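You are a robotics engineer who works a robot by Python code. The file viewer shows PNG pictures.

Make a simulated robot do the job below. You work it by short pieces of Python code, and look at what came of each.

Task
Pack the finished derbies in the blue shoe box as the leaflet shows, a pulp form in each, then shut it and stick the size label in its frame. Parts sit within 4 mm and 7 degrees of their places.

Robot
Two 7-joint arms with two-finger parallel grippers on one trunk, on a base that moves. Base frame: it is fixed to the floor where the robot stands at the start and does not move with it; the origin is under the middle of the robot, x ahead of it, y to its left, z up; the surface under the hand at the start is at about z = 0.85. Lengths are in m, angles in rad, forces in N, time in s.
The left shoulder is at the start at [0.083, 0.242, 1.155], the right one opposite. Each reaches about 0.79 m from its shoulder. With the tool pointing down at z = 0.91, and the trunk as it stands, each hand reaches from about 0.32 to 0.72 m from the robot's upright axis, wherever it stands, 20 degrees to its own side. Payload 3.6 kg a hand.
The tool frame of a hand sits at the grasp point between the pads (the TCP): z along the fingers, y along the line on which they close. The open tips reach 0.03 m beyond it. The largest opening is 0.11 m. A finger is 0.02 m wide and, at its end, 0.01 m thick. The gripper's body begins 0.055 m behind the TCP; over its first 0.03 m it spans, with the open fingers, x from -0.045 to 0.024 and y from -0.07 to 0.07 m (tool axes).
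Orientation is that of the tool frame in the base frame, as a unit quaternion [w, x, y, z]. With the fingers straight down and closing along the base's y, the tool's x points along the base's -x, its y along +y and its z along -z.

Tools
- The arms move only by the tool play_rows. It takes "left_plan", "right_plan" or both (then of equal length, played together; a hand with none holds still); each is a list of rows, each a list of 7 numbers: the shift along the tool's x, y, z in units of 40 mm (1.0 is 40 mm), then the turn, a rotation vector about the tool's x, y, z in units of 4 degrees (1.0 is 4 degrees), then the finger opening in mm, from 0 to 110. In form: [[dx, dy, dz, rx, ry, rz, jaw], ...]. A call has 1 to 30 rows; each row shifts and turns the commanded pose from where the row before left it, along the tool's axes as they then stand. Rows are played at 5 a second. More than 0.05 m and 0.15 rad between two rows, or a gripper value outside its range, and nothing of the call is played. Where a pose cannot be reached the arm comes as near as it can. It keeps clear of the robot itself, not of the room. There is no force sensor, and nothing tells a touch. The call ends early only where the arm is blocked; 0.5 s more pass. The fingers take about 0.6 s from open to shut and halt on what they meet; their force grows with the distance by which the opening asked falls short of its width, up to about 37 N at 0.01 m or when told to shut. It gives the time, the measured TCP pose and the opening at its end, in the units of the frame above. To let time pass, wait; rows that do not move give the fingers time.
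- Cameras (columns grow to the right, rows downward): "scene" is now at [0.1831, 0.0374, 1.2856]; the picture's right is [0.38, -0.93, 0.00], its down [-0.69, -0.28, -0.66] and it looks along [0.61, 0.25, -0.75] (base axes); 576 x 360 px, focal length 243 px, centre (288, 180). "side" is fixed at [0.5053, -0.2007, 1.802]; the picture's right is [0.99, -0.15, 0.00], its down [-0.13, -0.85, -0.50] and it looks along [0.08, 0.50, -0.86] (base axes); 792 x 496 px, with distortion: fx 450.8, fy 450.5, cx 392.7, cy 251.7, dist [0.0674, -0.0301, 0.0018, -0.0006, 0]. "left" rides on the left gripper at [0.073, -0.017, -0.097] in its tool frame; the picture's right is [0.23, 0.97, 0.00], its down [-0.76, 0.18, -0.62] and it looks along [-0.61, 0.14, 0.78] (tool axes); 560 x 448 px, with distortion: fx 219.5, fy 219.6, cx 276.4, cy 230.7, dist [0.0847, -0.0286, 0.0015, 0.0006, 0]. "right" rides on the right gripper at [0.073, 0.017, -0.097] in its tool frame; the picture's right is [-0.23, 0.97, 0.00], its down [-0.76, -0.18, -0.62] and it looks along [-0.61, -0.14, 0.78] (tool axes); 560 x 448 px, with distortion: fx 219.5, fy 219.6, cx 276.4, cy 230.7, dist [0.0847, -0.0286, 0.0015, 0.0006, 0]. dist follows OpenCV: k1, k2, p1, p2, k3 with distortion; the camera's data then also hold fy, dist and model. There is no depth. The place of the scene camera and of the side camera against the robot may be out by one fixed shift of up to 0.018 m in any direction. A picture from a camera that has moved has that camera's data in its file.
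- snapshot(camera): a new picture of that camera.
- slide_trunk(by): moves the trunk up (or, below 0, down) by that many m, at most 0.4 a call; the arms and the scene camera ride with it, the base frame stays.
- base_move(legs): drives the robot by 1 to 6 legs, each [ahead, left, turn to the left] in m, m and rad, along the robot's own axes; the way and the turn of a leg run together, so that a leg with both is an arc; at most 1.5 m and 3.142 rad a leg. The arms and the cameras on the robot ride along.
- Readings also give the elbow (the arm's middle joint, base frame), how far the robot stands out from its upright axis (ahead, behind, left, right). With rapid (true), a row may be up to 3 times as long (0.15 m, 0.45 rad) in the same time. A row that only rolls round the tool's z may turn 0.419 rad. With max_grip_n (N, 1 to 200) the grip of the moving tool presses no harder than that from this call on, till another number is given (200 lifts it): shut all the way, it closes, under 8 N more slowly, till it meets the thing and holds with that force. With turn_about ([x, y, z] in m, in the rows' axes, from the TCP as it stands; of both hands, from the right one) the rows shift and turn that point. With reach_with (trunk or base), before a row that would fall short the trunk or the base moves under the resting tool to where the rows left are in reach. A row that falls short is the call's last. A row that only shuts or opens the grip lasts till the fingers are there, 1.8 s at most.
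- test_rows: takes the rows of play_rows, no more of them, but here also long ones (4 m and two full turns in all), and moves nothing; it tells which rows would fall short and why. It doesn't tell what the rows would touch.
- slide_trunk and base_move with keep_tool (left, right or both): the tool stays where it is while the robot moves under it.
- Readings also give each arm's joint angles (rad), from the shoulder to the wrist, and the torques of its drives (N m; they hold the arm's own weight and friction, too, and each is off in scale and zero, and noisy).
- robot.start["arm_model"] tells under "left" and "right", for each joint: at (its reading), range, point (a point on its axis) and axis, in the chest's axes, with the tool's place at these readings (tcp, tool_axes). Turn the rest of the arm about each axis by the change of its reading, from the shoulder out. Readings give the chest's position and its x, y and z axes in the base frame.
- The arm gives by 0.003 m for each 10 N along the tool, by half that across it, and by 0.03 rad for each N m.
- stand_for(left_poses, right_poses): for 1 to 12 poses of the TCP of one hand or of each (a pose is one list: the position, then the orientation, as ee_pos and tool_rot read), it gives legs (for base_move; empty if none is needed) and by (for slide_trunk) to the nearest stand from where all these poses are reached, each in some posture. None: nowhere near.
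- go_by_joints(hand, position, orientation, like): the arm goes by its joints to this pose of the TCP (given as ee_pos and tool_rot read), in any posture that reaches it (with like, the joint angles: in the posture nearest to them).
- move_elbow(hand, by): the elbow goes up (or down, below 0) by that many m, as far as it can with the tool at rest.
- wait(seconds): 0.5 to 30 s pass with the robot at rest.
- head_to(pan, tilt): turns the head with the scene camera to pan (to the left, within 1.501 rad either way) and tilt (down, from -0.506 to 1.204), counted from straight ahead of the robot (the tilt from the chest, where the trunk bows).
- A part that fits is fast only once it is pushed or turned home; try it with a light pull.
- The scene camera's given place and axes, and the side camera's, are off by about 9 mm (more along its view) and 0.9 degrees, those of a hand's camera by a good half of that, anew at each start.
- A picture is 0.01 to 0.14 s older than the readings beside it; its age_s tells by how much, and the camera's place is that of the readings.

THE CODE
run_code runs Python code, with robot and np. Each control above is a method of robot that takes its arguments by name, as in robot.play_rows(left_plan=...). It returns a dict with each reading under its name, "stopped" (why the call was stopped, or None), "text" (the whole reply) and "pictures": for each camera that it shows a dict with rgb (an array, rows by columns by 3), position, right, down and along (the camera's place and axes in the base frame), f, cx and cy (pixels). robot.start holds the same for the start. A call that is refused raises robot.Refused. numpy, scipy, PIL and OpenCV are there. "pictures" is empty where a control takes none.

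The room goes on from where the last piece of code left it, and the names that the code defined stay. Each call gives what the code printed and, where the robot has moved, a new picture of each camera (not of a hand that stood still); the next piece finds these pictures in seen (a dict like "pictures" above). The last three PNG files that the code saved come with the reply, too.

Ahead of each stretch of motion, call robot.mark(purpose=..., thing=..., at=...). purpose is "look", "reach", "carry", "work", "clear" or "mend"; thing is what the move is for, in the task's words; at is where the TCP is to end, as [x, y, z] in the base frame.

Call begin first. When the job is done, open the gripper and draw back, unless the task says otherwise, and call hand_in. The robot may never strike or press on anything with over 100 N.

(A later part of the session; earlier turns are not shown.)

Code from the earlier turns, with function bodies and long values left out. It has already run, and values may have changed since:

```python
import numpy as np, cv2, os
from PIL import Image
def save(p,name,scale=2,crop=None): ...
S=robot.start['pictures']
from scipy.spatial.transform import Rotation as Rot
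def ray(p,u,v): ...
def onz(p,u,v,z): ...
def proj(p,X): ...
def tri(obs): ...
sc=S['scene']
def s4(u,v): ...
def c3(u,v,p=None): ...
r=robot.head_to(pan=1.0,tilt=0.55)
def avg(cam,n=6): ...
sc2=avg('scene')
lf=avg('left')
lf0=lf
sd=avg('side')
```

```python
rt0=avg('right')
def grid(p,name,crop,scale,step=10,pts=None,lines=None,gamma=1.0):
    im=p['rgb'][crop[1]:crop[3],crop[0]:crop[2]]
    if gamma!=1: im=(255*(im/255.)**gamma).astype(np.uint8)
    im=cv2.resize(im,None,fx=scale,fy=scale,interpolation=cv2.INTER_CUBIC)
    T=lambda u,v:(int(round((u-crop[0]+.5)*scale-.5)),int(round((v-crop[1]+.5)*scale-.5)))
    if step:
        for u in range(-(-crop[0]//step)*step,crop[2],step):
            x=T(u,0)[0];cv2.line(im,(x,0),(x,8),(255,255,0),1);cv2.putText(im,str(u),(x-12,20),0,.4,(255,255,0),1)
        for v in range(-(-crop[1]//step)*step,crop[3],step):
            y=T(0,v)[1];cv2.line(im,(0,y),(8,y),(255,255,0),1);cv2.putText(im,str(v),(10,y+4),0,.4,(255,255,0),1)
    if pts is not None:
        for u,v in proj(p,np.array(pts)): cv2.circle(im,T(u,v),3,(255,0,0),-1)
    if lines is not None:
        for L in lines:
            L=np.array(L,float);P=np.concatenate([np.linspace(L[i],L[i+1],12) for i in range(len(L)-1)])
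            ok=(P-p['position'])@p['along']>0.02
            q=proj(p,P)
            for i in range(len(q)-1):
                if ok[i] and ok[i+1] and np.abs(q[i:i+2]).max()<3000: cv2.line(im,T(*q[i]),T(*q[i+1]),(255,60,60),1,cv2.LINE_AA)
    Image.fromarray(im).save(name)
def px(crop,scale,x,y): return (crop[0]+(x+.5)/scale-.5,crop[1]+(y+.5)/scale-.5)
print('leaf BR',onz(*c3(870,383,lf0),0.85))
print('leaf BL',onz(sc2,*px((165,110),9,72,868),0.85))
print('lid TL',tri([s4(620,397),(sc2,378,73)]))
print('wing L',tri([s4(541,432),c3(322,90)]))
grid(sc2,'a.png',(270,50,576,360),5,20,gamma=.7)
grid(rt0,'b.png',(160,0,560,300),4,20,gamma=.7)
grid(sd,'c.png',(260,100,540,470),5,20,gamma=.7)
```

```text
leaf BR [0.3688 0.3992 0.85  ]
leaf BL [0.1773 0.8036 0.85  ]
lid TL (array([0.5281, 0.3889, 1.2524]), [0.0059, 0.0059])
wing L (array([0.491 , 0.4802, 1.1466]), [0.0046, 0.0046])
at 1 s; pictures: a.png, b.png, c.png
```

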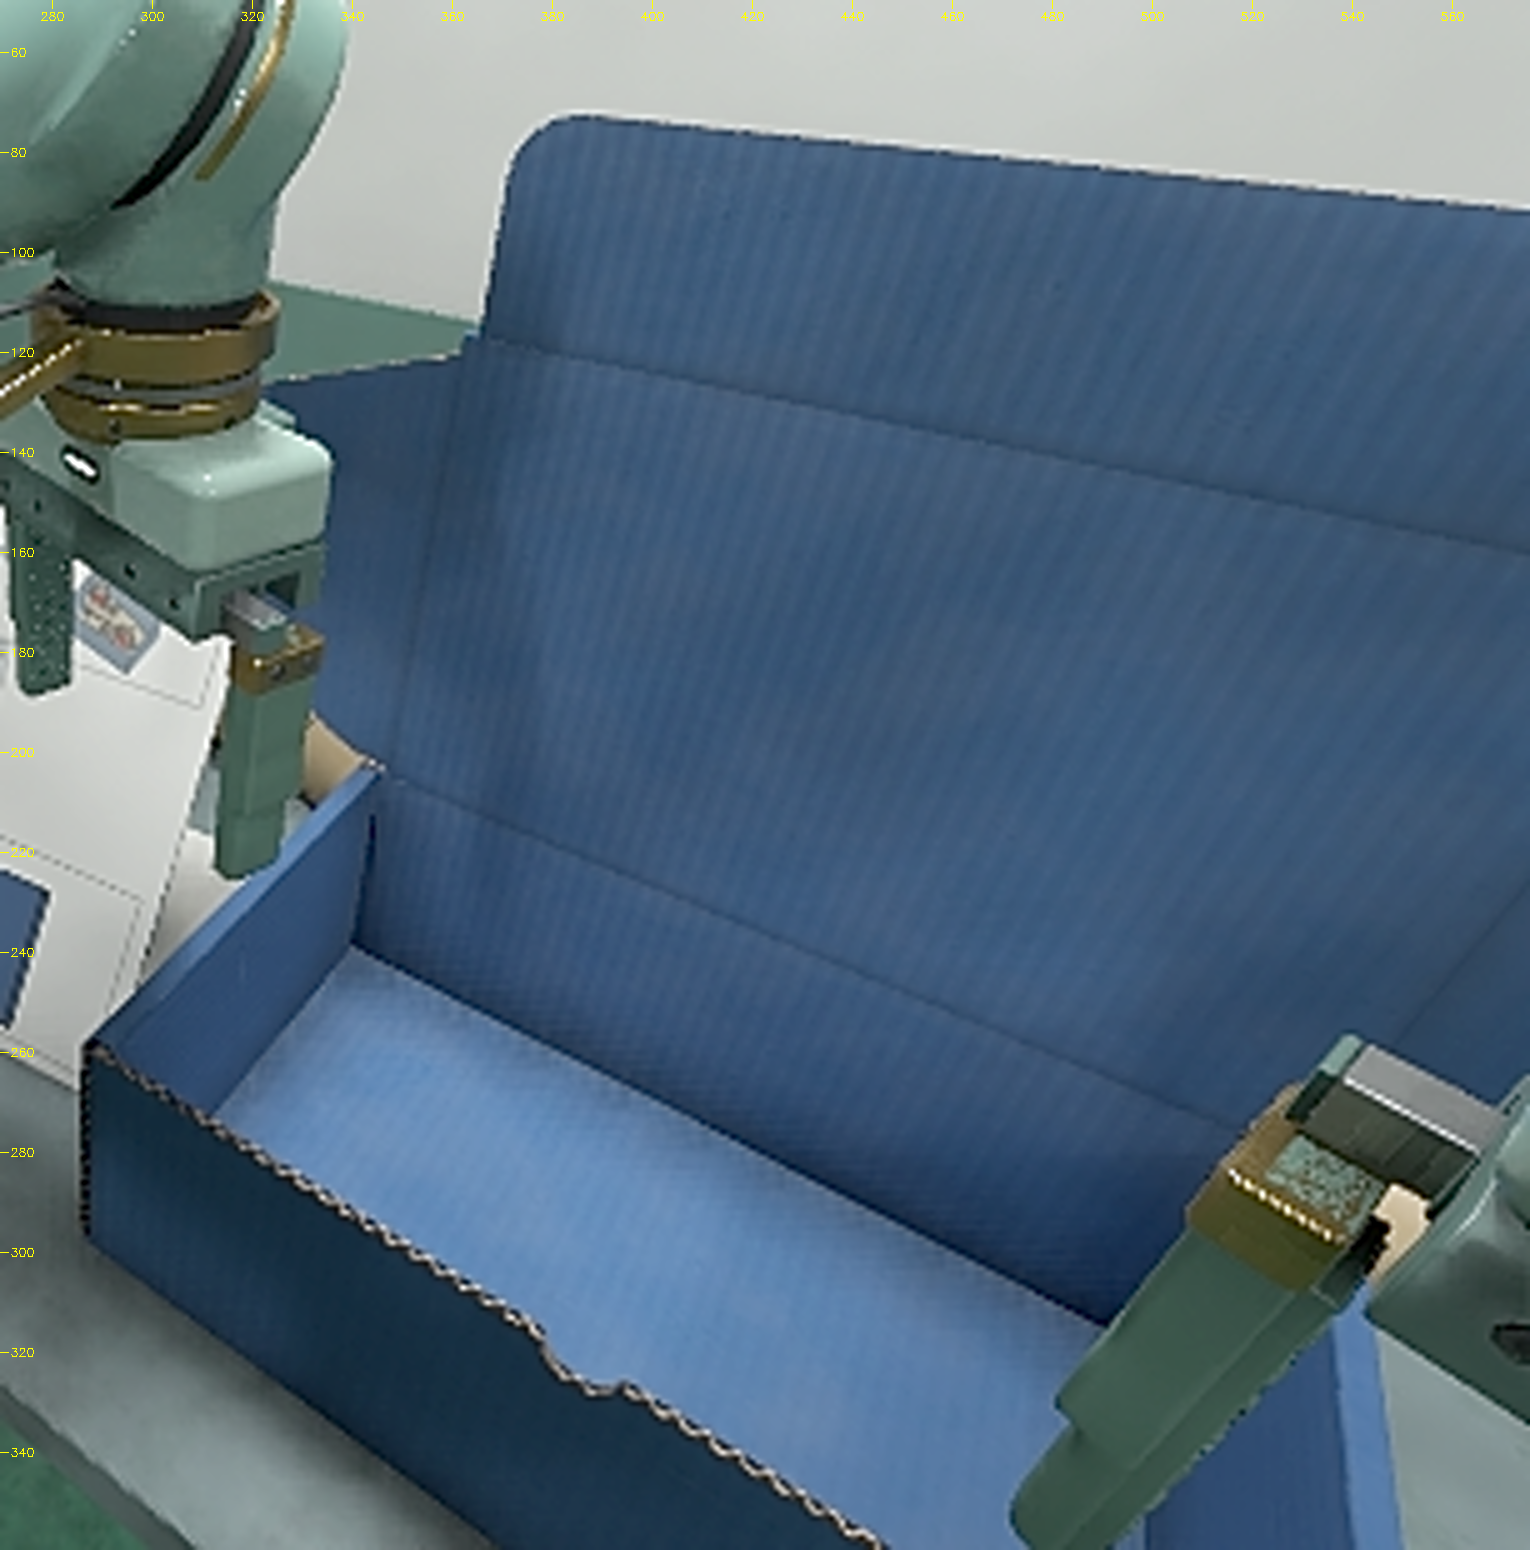

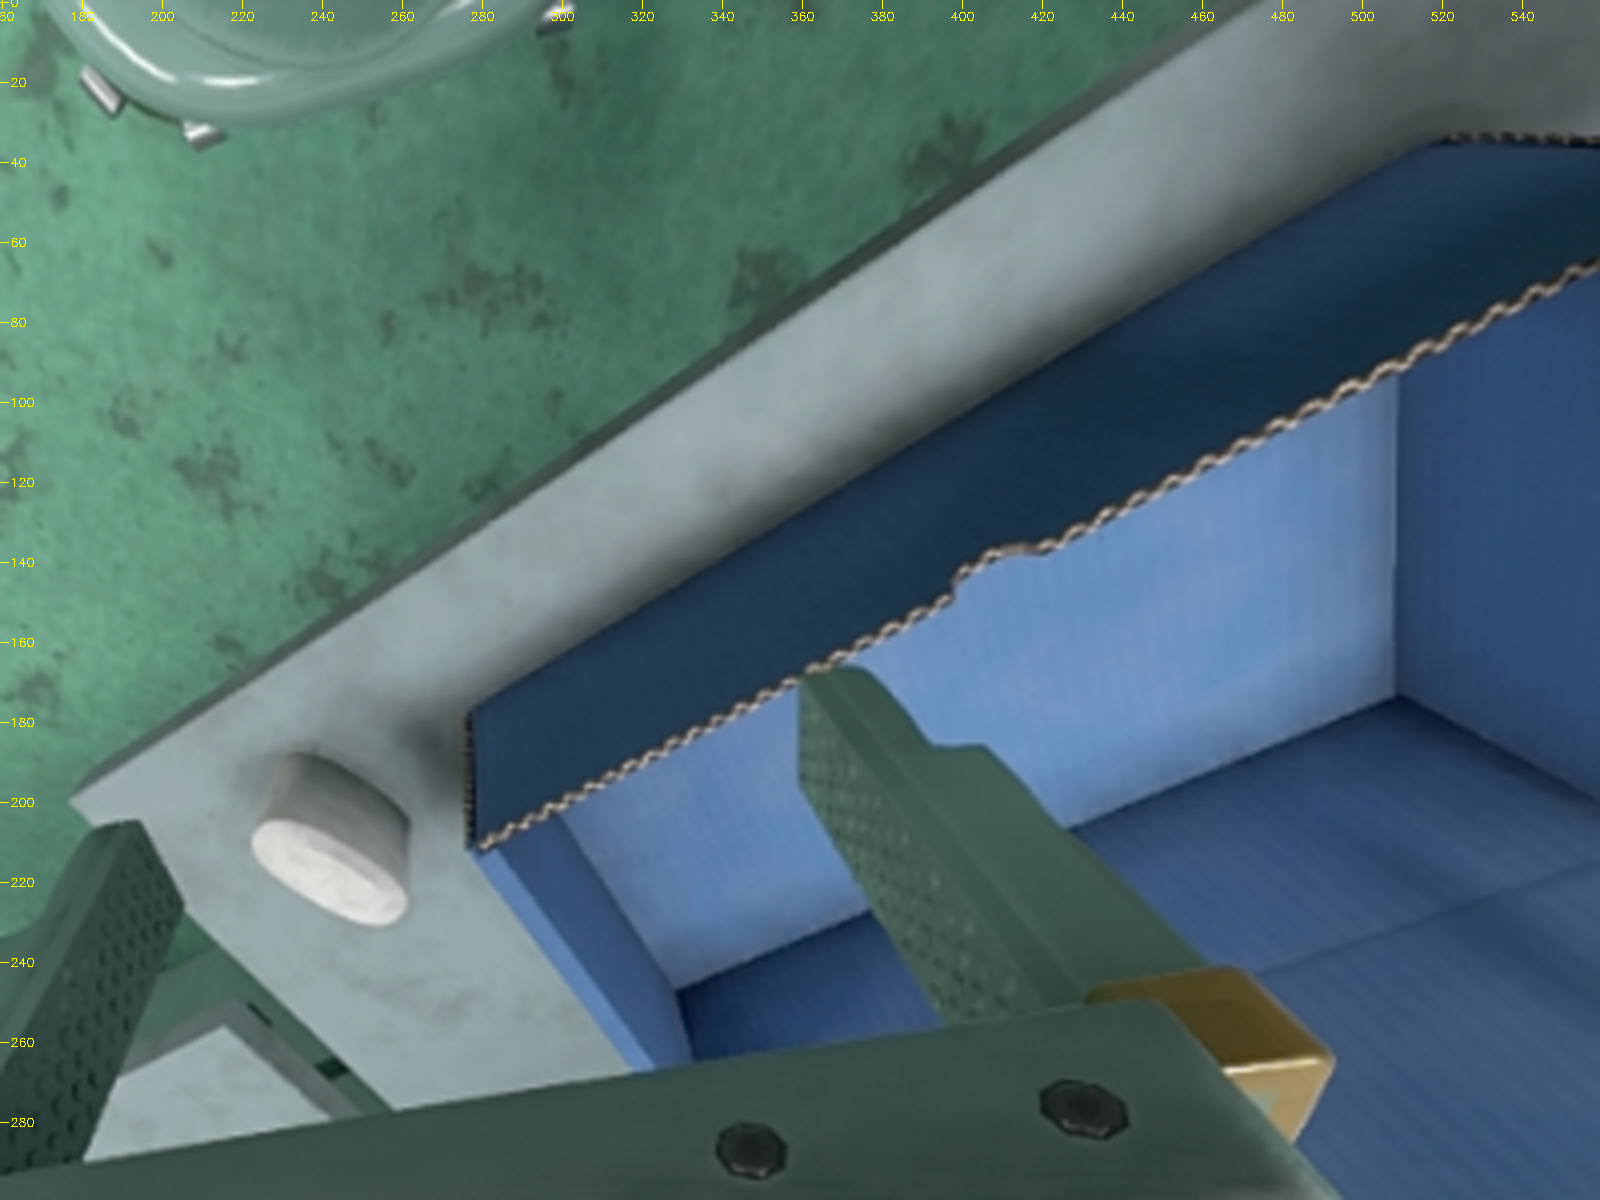

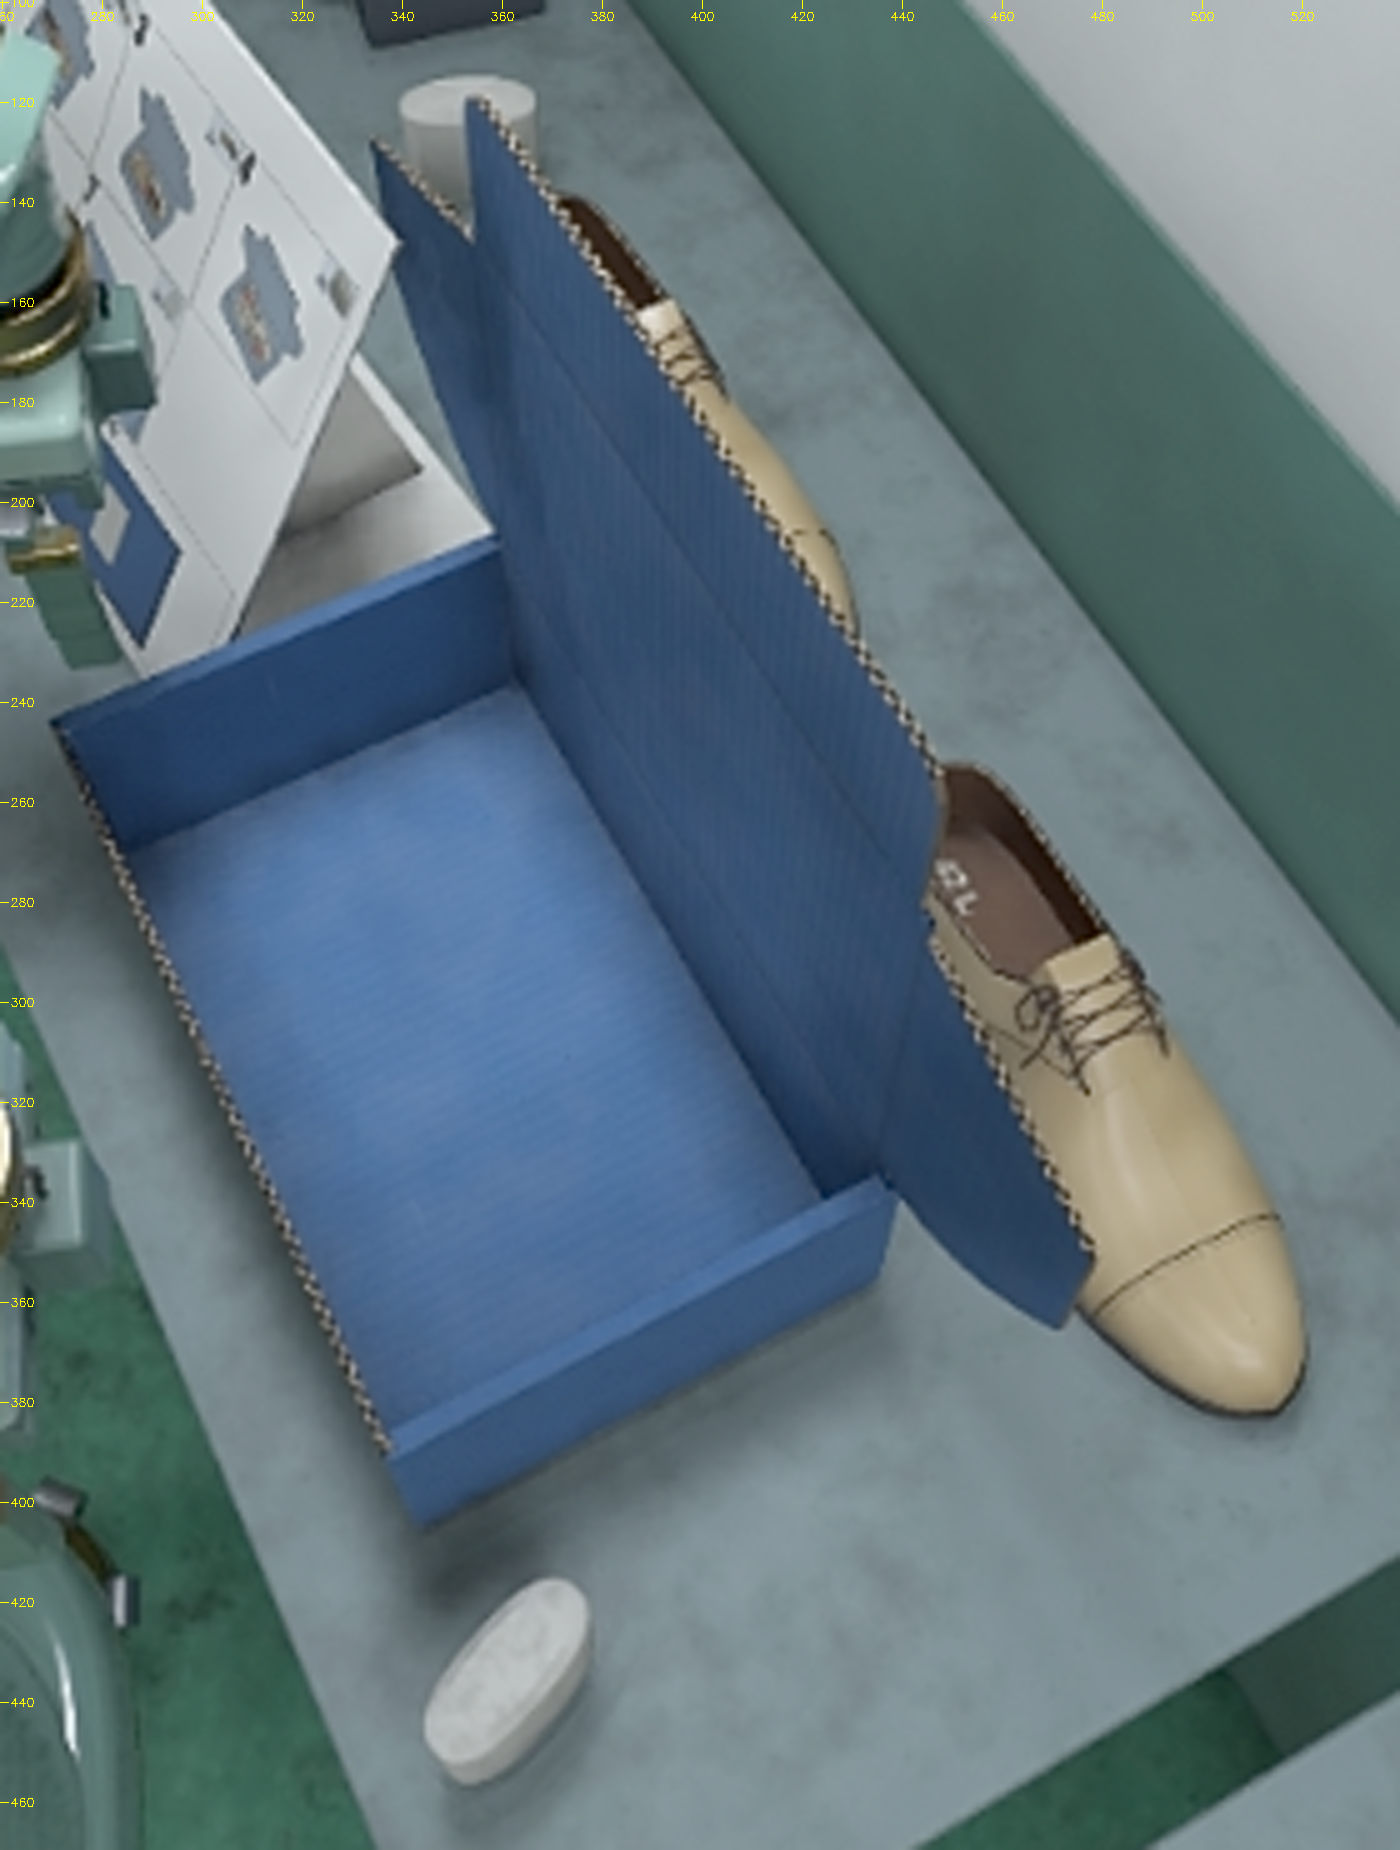

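```python
from scipy.optimize import least_squares
def corr(p,c):
    R=np.c_[p['right'],p['down'],p['along']]
    R=Rot.from_matrix(R).as_matrix()
    q=dict(p);q['position']=np.array(p['position'])+R@c[:3]
    R2=R@Rot.from_rotvec(c[3:6]).as_matrix()
    q['right'],q['down'],q['along']=R2.T
    return q
OBS=[] # (camname, picture, pointname, u, v, sigma)
def add(cam,p,crop,scale,d,sig=0.7):
    for k,(x,y) in d.items(): OBS.append((cam,p,k,*px(crop,scale,x,y),sig))
add('side',sd,(260,100),5,dict(FLt=(50,720),FRt=(388,1462),FRb=(422,1527),BLf=(516,682),BRt=(897,1195),BRb=(877,1280),form1=(507,1665),lfTR=(402,245),wingL=(374,142),lidL=(472,240)))
add('side',sd,(200,20),4,dict(lfTL=(207,70),tabBR=(1578,1438)))
add('scene',sc,(0,0),3,dict(FLt=(415,580),FRt=(1075,615),FRb=(1035,718),FLb=(492,688),BLf=(599,466),BRf=(995,485),tabFR=(1370,832),form1=(1183,662),lfTR=(385,135),wingL=(322,90),lidL=(450,8)))
add('scene',sc2,(270,50),5,dict(FLt=(84,1042),FLb=(84,1238),BLf=(352,944),lidL=(468,335)))
add('scene',sc2,(165,110),9,dict(lfBL=(72,868),g7=(600,808),gb=(525,1088),gr=(1200,1082),g4=(1305,733),g3=(683,520)))
add('right',rt0,(160,0),4,dict(FRt=(470,852),FRb=(466,712),FLb=(1435,136),BLf=(1397,694),BRf=(677,991),tabFR=(70,800),form1=(330,872)))
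add('left',lf0,(0,0),3,dict(FLb=(781,251),FLt=(778,298),BLf=(790,675),lfBR=(870,383),g7=(1490,448),gb=(1392,278),gr=(917,555),g4=(957,768),g3=(1628,678)),1.0)
add('side',sd,(220,30),9,dict(g4=(890,1437),g3=(520,920),gr=(783,1700)))
add('scene',sc,(0,0),3,dict(g7=(120,491),gb=(160,612),gr=(436,488),g3=(72,354)))
BOX0=dict(x=0.439,y=0.014,z=0.85,yaw=0.33,L=0.353,W=0.205,H=0.115,ts=0.012,tb=0.003)
def boxpt(B,a,b,h):  # a: depth from the front outer face, b: to the left from the right outer face
    c,s=np.cos(B['yaw']),np.sin(B['yaw'])
    return np.array([B['x']+a*c-b*s,B['y']+a*s+b*c,B['z']+h])
def named(B):
    L,W,H,ts,tb=[B[k] for k in('L','W','H','ts','tb')]
    d=dict(FLt=(0,L,H),FRt=(0,0,H),FRb=(0,0,0),FLb=(0,L,0),BRt=(W,0,H),BRb=(W,0,0),BLt=(W,L,H),BLb=(W,L,0),BLf=(W-tb,L-ts,tb),BRf=(W-tb,ts,tb),FLf=(tb,L-ts,tb),FRf=(tb,ts,tb))
    return {k:boxpt(B,*v) for k,v in d.items()}
CAL={c:np.zeros(6) for c in('side','scene','left','right')}
ONTAB={'tabFR','tabBR','lfBL','lfBR'}
FIX={}
def BA(verbose=True):
    global BOX,PTS
    bk=list(BOX0);nm=named(BOX0)
    free=sorted({o[2] for o in OBS if o[2] not in nm and o[2] not in FIX})
    init=[]
    for k in free:
        ob=[(corr(o[1],CAL[o[0]]),o[3],o[4]) for o in OBS if o[2]==k]
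        init.append(tri(ob)[0] if len(ob)>1 else onz(*ob[0],0.85 if k in ONTAB else 1.127))
    x0=np.r_[[BOX0[k] for k in bk],np.concatenate([CAL[c] for c in CAL]),np.ravel(init)]
    def un(x):
        B=dict(zip(bk,x));n=len(bk);C={c:x[n+6*i:n+6*i+6] for i,c in enumerate(CAL)}
        P=dict(zip(free,x[n+24:].reshape(-1,3)));P.update(named(B));P.update(FIX);return B,C,P
    def f(x):
        B,C,P=un(x);r=[];cache={}
        for c,p,k,u,v,s in OBS:
            if id(p) not in cache: cache[id(p)]=corr(p,C[c])
            r+=list((proj(cache[id(p)],P[k])[0]-[u,v])/s)
        for c in C:
            h=c in('left','right')
            r+=list(C[c][:3]/(0.003 if h else 0.010))+list(C[c][3:]/(0.005 if h else 0.009))
        r+=[(B['tb']-.003)/.0005,(B['z']-.85)/.01,(B['ts']-.012)/.004]
        for k in ONTAB:
            if k in P: r.append((P[k][2]-B['z'])/.001)
        if 'lfTL' in P: r.append((P['lfTL'][2]-P['lfTR'][2])/.001)
        return np.array(r)
    res=least_squares(f,x0,loss='soft_l1',f_scale=1.5,x_scale=0.001)
    BOX,C,PTS=un(res.x);CAL.update(C)
    if verbose:
        print({k:round(float(v),4) for k,v in BOX.items()})
        for c in C: print(c,C[c])
        for k in free: print(k,PTS[k])
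        r=res.fun[:2*len(OBS)].reshape(-1,2)
        print('rms',np.sqrt((r**2).mean()))
        for o,e in zip(OBS,r):
            if np.abs(e).max()>1.8: print('  ',o[0],o[2],e*o[5])
BA()
```

```text
{'x': 0.4445, 'y': 0.012, 'z': 0.8446, 'yaw': 0.3318, 'L': 0.3596, 'W': 0.2168, 'H': 0.1147, 'ts': 0.012, 'tb': 0.0031}
side [ 0.0065 -0.0111 -0.0038 -0.0037  0.0023  0.0029]
scene [ 0.0054  0.0044  0.0093  0.0023  0.0099 -0.0092]
left [-0.0009 -0.0029  0.0022  0.0036  0.0055  0.0009]
right [-0.0032  0.0006 -0.005  -0.0012  0.0039  0.0015]
form1 [ 0.4753 -0.0567  0.9092]
g3 [0.3638 0.6358 1.0056]
g4 [0.4477 0.4465 1.0085]
g7 [0.3214 0.6086 0.9342]
gb [0.2821 0.5905 0.8602]
gr [0.4065 0.4272 0.9296]
lfBL [0.1928 0.7933 0.8446]
lfBR [0.3668 0.3998 0.8446]
lfTL [0.3338 0.8463 1.1115]
lfTR [0.5076 0.4617 1.1115]
lidL [0.5336 0.4057 1.1723]
tabBR [ 0.9698 -0.0157  0.8446]
tabFR [ 0.4468 -0.1886  0.8446]
wingL [0.5044 0.4951 1.1317]
rms 1.0316292350587069
   side wingL [1.2291 1.5273]
   left FLt [-4.2092 -0.0492]
   left BLf [ 8.2126 -1.5026]
at 1 s; pictures: none, as the robot has not moved
```

```python
OBS[:]=[o for o in OBS if not(o[0]=='left' and o[2] in('FLt','BLf'))]
BA(False);print(BOX)
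from scipy.spatial.transform import Slerp
from scipy.interpolate import PchipInterpolator, CubicSpline
ST=dict(robot.start)
def upd(r):
    for k,v in r.items():
        if k not in('pictures','text'): ST[k]=v
    return r
def q2R(q): return Rot.from_quat([q[1],q[2],q[3],q[0]]).as_matrix()
def R2q(R):
    x,y,z,w=Rot.from_matrix(R).as_quat();return [float(w),float(x),float(y),float(z)]
def pose(h): return np.array(ST[h+'_ee_pos']),q2R(ST[h+'_tool_rot'])
def Rz(a): return Rot.from_rotvec([0,0,a]).as_matrix()
def Ry(a): return Rot.from_rotvec([0,a,0]).as_matrix()
def Rx(a): return Rot.from_rotvec([a,0,0]).as_matrix()
D=np.diag([-1.,1,-1]);rad=np.radians
def path(start,wps,v=0.042,w=0.125,n=None,ease=True):
    """start/wps: (pos,R,jaw_mm). smooth path through the way points -> list of poses"""
    W=[start]+list(wps);P=np.array([a[0] for a in W]);J=np.array([a[2] for a in W],float)
    Rs=Rot.from_matrix([a[1] for a in W])
    seg=np.array([max(np.linalg.norm(P[i+1]-P[i])/v,(Rs[i].inv()*Rs[i+1]).magnitude()/w,1e-3) for i in range(len(W)-1)])
    t=np.r_[0,np.cumsum(seg)];fp=PchipInterpolator(t,P);fr=Slerp(t,Rs)
    tt=np.linspace(0,t[-1],600);pp=fp(tt);rr=fr(tt)
    ds=np.maximum(np.linalg.norm(np.diff(pp,axis=0),axis=1)/v,(rr[:-1].inv()*rr[1:]).magnitude()/w)+1e-9
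    s=np.r_[0,np.cumsum(ds)]
    N=n or max(1,int(np.ceil(s[-1]+(1 if ease and s[-1]>1 else 0))))
    wt=np.ones(N)
    if ease and N>2: wt[0]=wt[-1]=.5
    ti=np.clip(np.interp(np.cumsum(wt)/wt.sum()*s[-1],s,tt),0,t[-1])
    return [(fp(x),fr(x).as_matrix(),float(np.interp(x,t,J))) for x in ti]
def torows(start,ps):
    rows=[];p,R=start[:2]
    for q,Q,j in ps:
        rows.append([float(a) for a in np.r_[R.T@(q-p)/.04,np.degrees(Rot.from_matrix(R.T@Q).as_rotvec())/4,j]]);p,R=q,Q
    return rows
JAW={'left':110.,'right':110.}
def cur(h): return (*pose(h),JAW[h])
CAMT={'left':np.array([.073,-.017,-.097]),'right':np.array([.073,.017,-.097])}
BL,BR,TL,TR=[PTS[k] for k in('lfBL','lfBR','lfTL','lfTR')]
lu=(BR-BL+TR-TL);lu/=np.linalg.norm(lu);lv=(TR-BR+TL-BL);lv-=lu*(lv@lu);lv/=np.linalg.norm(lv);ln=np.cross(lu,lv)
print(lu,lv,ln,np.linalg.norm(BR-BL),np.linalg.norm(TR-BR),[( (PTS[k]-BL)@np.c_[lu,lv,ln]).round(4) for k in('g3','g4','g7','gb','gr','lfTR','lfTL')])
lyaw=np.arctan2(-ln[1],-ln[0])
def lookpose(u,v,d,pitch,off=0):
    R=Rz(lyaw)@Ry(-rad(pitch))@D
    T=BL+u*lu+v*lv
    dirv=R@np.array([-np.sin(rad(off)),0,np.cos(rad(off))])
    cam=T-dirv*d/(-(dirv@ln))
    p=cam-R@CAMT['left']
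    tips=[p+R@np.array([x,y,.03]) for x in(-.01,.01) for y in(-.065,.065)]
    print('tip clear',min((t-BL)@ln for t in tips),'tcp',p)
    return p,R,110
g=lookpose(0.30,0.205,0.135,75,8)
ps=path(cur('left'),[g]);print(len(ps))
print([round(min(((p+R@np.array([x,y,z]))-BL)@ln for x,y,z in[(-.01,.065,.03),(-.01,-.065,.03),(.01,.065,.03),(-.045,.08,-.055),(-.045,-.08,-.055),(-.06,0,-.1)]),3) for p,R,j in ps])
print(robot.test_rows(left_plan=torows(cur('left'),ps))['text'])
```

```text
{'x': np.float64(0.44394769422476876), 'y': np.float64(0.01202007970801842), 'z': np.float64(0.8457324429174812), 'yaw': np.float64(0.3328176345932207), 'L': np.float64(0.3583198045298876), 'W': np.float64(0.21624943661396057), 'H': np.float64(0.114992295350925), 'ts': np.float64(0.011377844759619997), 'tb': np.float64(0.0030089634966514595)}
[ 0.4085 -0.9128  0.    ] [0.4526 0.2026 0.8684] [-0.7926 -0.3547  0.4959] 0.4286621718586762 0.3072345234065032 [array([ 0.2127,  0.185 , -0.0004]), array([0.419 , 0.1872, 0.0015]), array([0.2192, 0.098 , 0.0062]), array([0.2196, 0.0122, 0.007 ]), array([0.4199, 0.096 , 0.0018]), array([0.43  , 0.3065, 0.    ]), array([0.0087, 0.3058, 0.0013])]
tip clear 0.028190957480501187 tcp [0.3713 0.5613 1.087 ]
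12
[np.float64(0.08), np.float64(0.074), np.float64(0.068), np.float64(0.063), np.float64(0.058), np.float64(0.054), np.float64(0.049), np.float64(0.046), np.float64(0.042), np.float64(0.037), np.float64(0.031), np.float64(0.028)]
every row is in reach
at 1 s; pictures: scene, side
```

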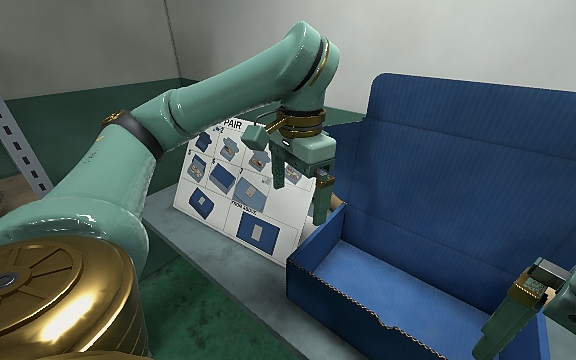

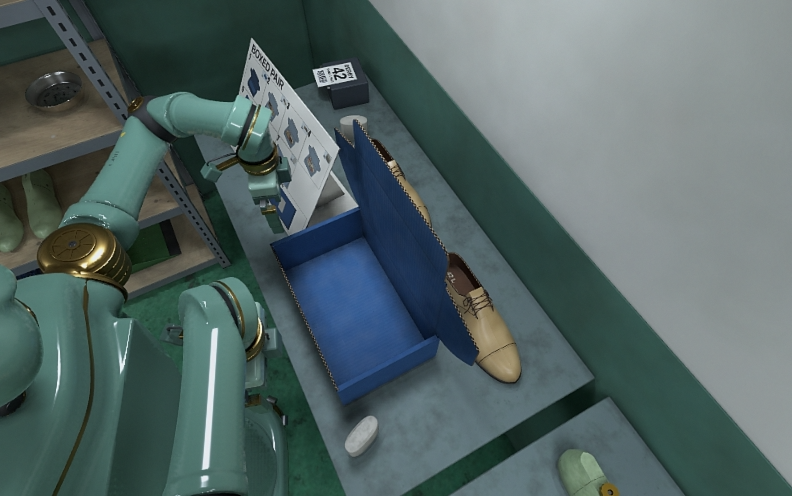

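```python
sdc=corr(sd,CAL['side']);print('shelf foot',onz(sdc,228,265,0))
def status():
    for h in('left','right'):
        print(h,np.round(ST[h+'_ee_pos'],4),'open',ST[h+'_opening'],'q',np.round(ST[h+'_joint angles'],2),'elbow',ST[h+'_elbow'])
    print('t',ST['t'],'base',ST['robot x, y, heading'],'trunk',ST['trunk travel left (down, up)'],'chest',ST['chest position'],ST['chest axes'][0])
def play(left=None,right=None,**kw):
    """left/right: lists of poses"""
    pl={}
    if left is not None: pl['left']=torows(cur('left'),left)
    if right is not None: pl['right']=torows(cur('right'),right)
    n=max(len(a) for a in pl.values())
    for h in pl: pl[h]+=[[0.]*6+[pl[h][-1][6]]]*(n-len(pl[h]))
    for i in range(0,n,30):
        r=upd(robot.play_rows(**{h+'_plan':pl[h][i:i+30] for h in pl},**kw))
        for h in pl: JAW[h]=pl[h][min(i+29,n-1)][6]
        if r['stopped']: print('STOPPED',r['stopped']);break
    for h,ps in(('left',left),('right',right)):
        if ps is not None:
            p,R=pose(h);print(h,'err mm',((p-ps[-1][0])*1000).round(1),'deg',np.degrees(Rot.from_matrix(R@ps[-1][1].T).as_rotvec()).round(2),'open',ST[h+'_opening'])
    return r
robot.mark(purpose='look',thing='leaflet',at=g[0].tolist())
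r=play(left=ps);status()
lf1=avg('left',8)
def rect(p,u0,u1,v0,v1,res=0.0001,dn=0):
    U,V=np.meshgrid(np.arange(u0,u1,res),np.arange(v1,v0,-res))
    X=BL+U.reshape(-1,1)*lu+V.reshape(-1,1)*lv+dn*ln
    q=proj(p,X).astype(np.float32)
    return cv2.remap(p['rgb'],q[:,0].reshape(U.shape),q[:,1].reshape(U.shape),cv2.INTER_CUBIC)
Image.fromarray(rect(corr(lf1,CAL['left']),0.22,0.42,0.17,0.28,0.00011)).save('a.png')
Image.fromarray(rect(corr(lf1,CAL['left']),0.0,0.43,0.07,0.31,0.00025)).save('b.png')
```

```text
shelf foot [-0.0693  0.8827  0.    ]
left err mm [ 1.2 -0.3 -0.1] deg [-0.02  0.37  0.08] open 0.11
left [0.3725 0.561  1.0869] open 0.11 q [ 2.    2.24 -1.77  2.4   0.69 -0.8   1.24] elbow [-0.0819, 0.5044, 1.1077]
right [0.3463 0.0355 1.1262] open 0.11 q [ 2.4   0.13 -1.67  1.82  2.72 -1.7   2.13] elbow [0.3344, -0.2523, 1.3406]
t 4.3 base [-0.0019, 0.0005, -0.002] trunk [-0.271, 0.492] chest [0.0631, -0.0012, 1.1584] [0.9848, -0.0001, -0.1739]
at 4 s; pictures: scene, left, side, a.png, b.png
```

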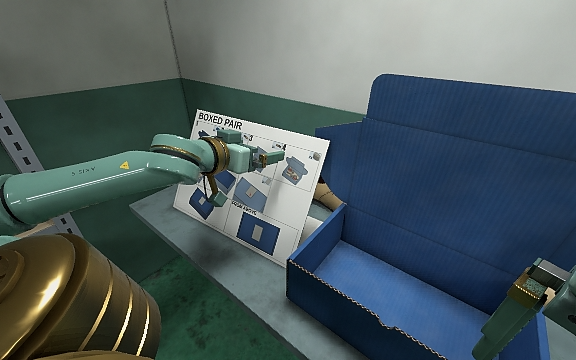

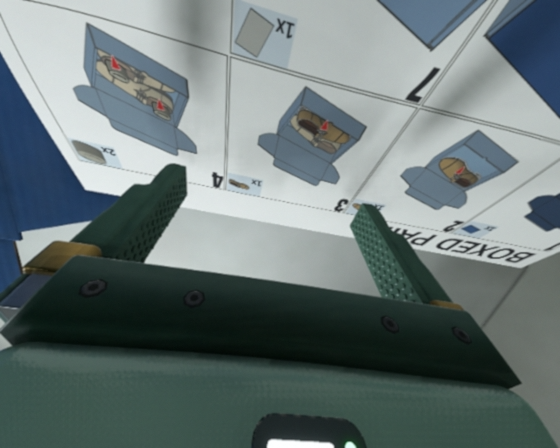

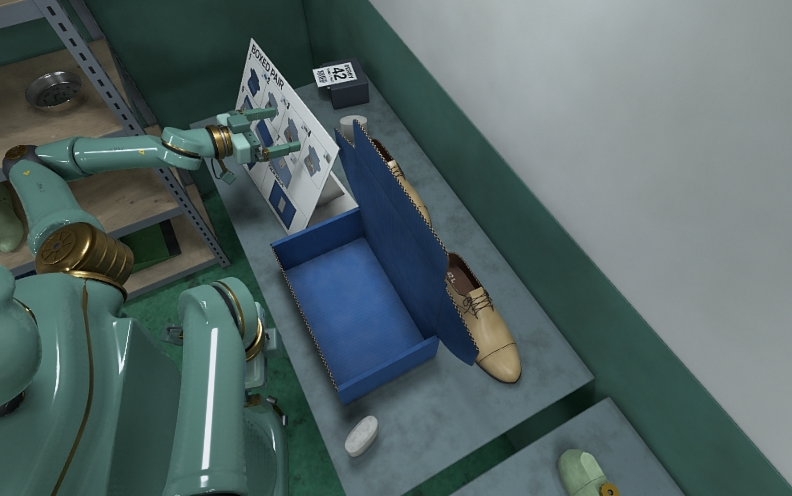

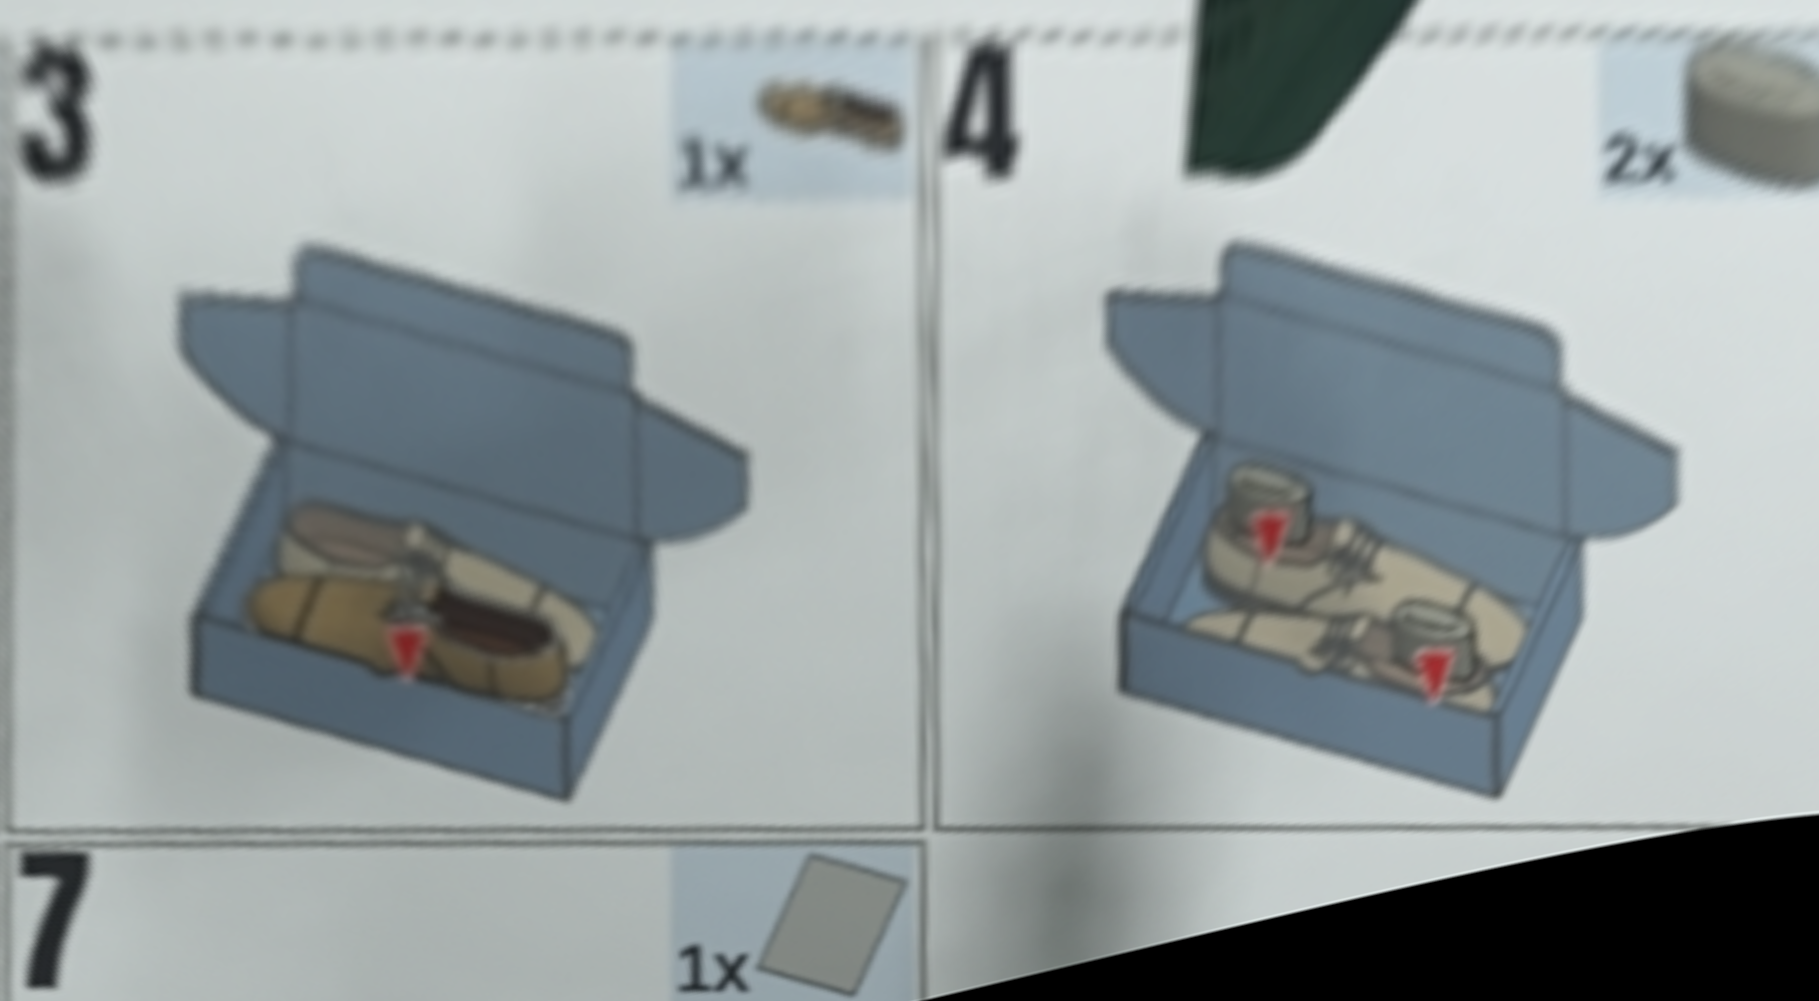

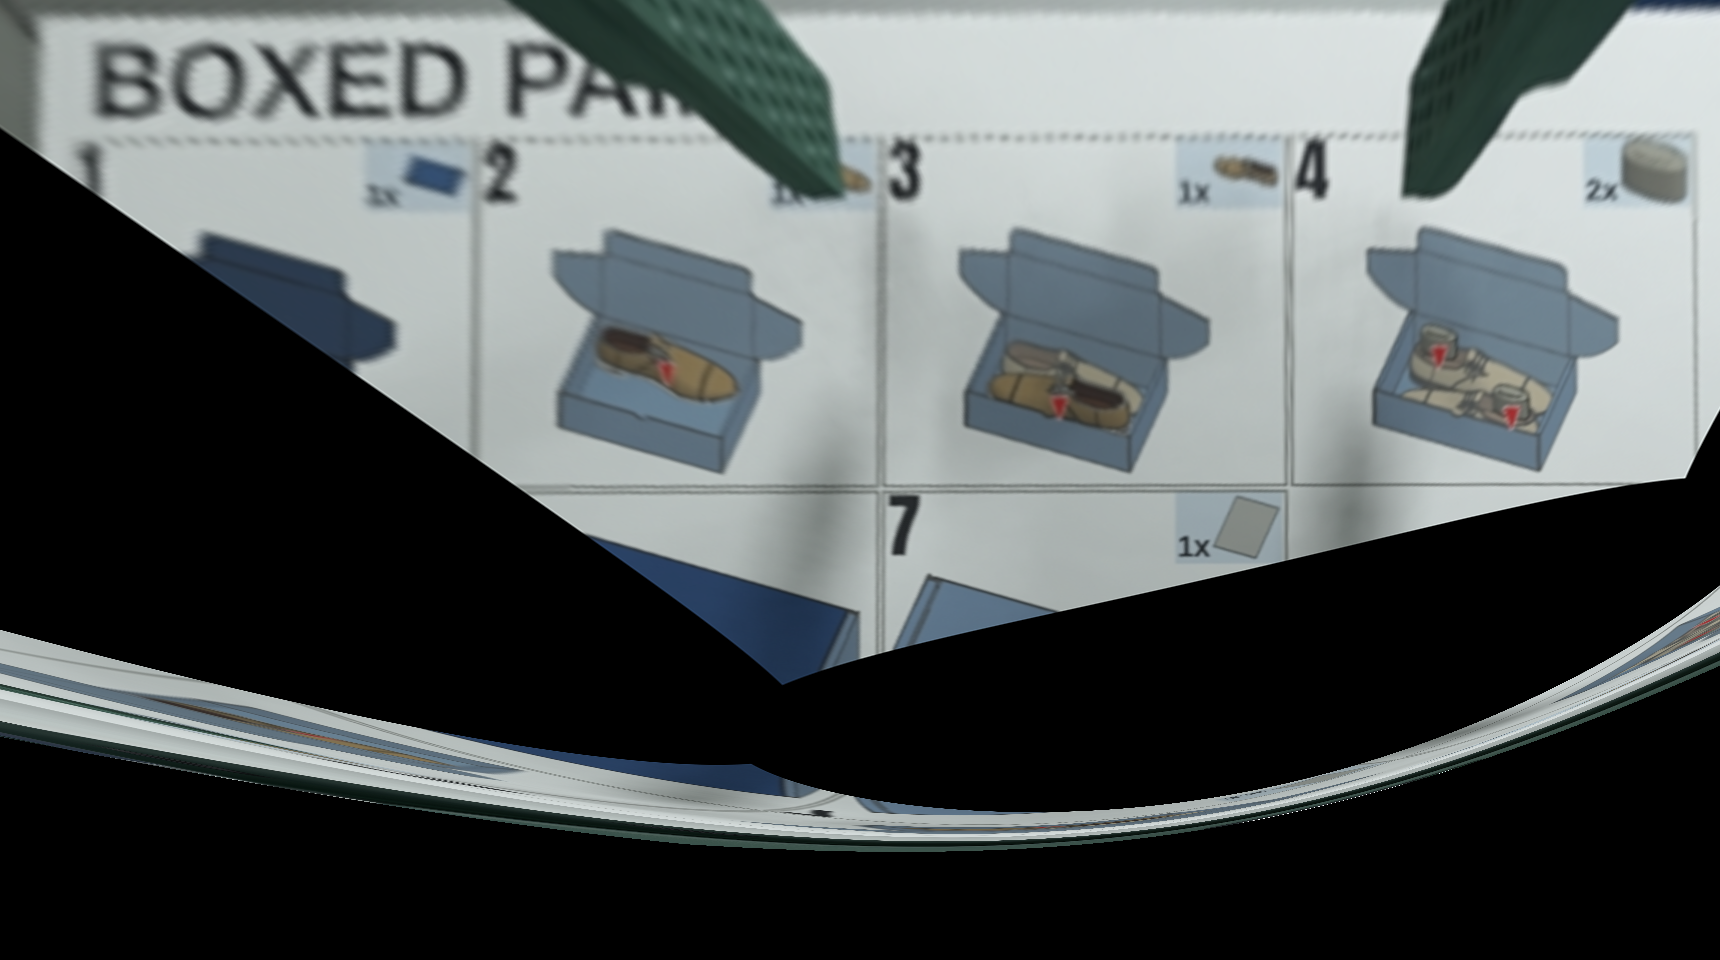

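```python
lf1=avg('left',24)
from scipy.ndimage import gaussian_filter
def deconv(im,s,it=25):
    im=im.astype(float)+1;e=im.copy()
    for i in range(it):
        e*=gaussian_filter(im/gaussian_filter(e,(s,s,0)),(s,s,0))
    return np.clip(e-1,0,255).astype(np.uint8)
lf1d=dict(corr(lf1,CAL['left']));lf1d['rgb']=deconv(lf1['rgb'],0.9,20)
def br(im,g=1.25): return np.clip(im*g,0,255).astype(np.uint8)
A=rect(lf1d,0.135,0.20,0.186,0.226,0.00007);Bq=rect(lf1d,0.237,0.302,0.186,0.226,0.00007);C=rect(lf1d,0.339,0.404,0.186,0.226,0.00007)
E=rect(corr(lf0,CAL['left']),0.237,0.302,0.186,0.226,0.00007)
h=min(a.shape[0] for a in(A,Bq,C,E));w=min(a.shape[1] for a in(A,Bq,C,E))
Image.fromarray(br(np.vstack([np.hstack([A[:h,:w],Bq[:h,:w]]),np.hstack([C[:h,:w],E[:h,:w]])]))).save('a.png')
sd=avg('side',16)
save(sd,'b.png',11,(430,240,540,395))
sc3=avg('scene',8)
Image.fromarray(br(rect(corr(sc2,CAL['scene']),0.0,0.22,0.0,0.26,0.00018),1.1)).save('c.png')
```

```text
at 4 s; pictures: a.png, b.png, c.png
```

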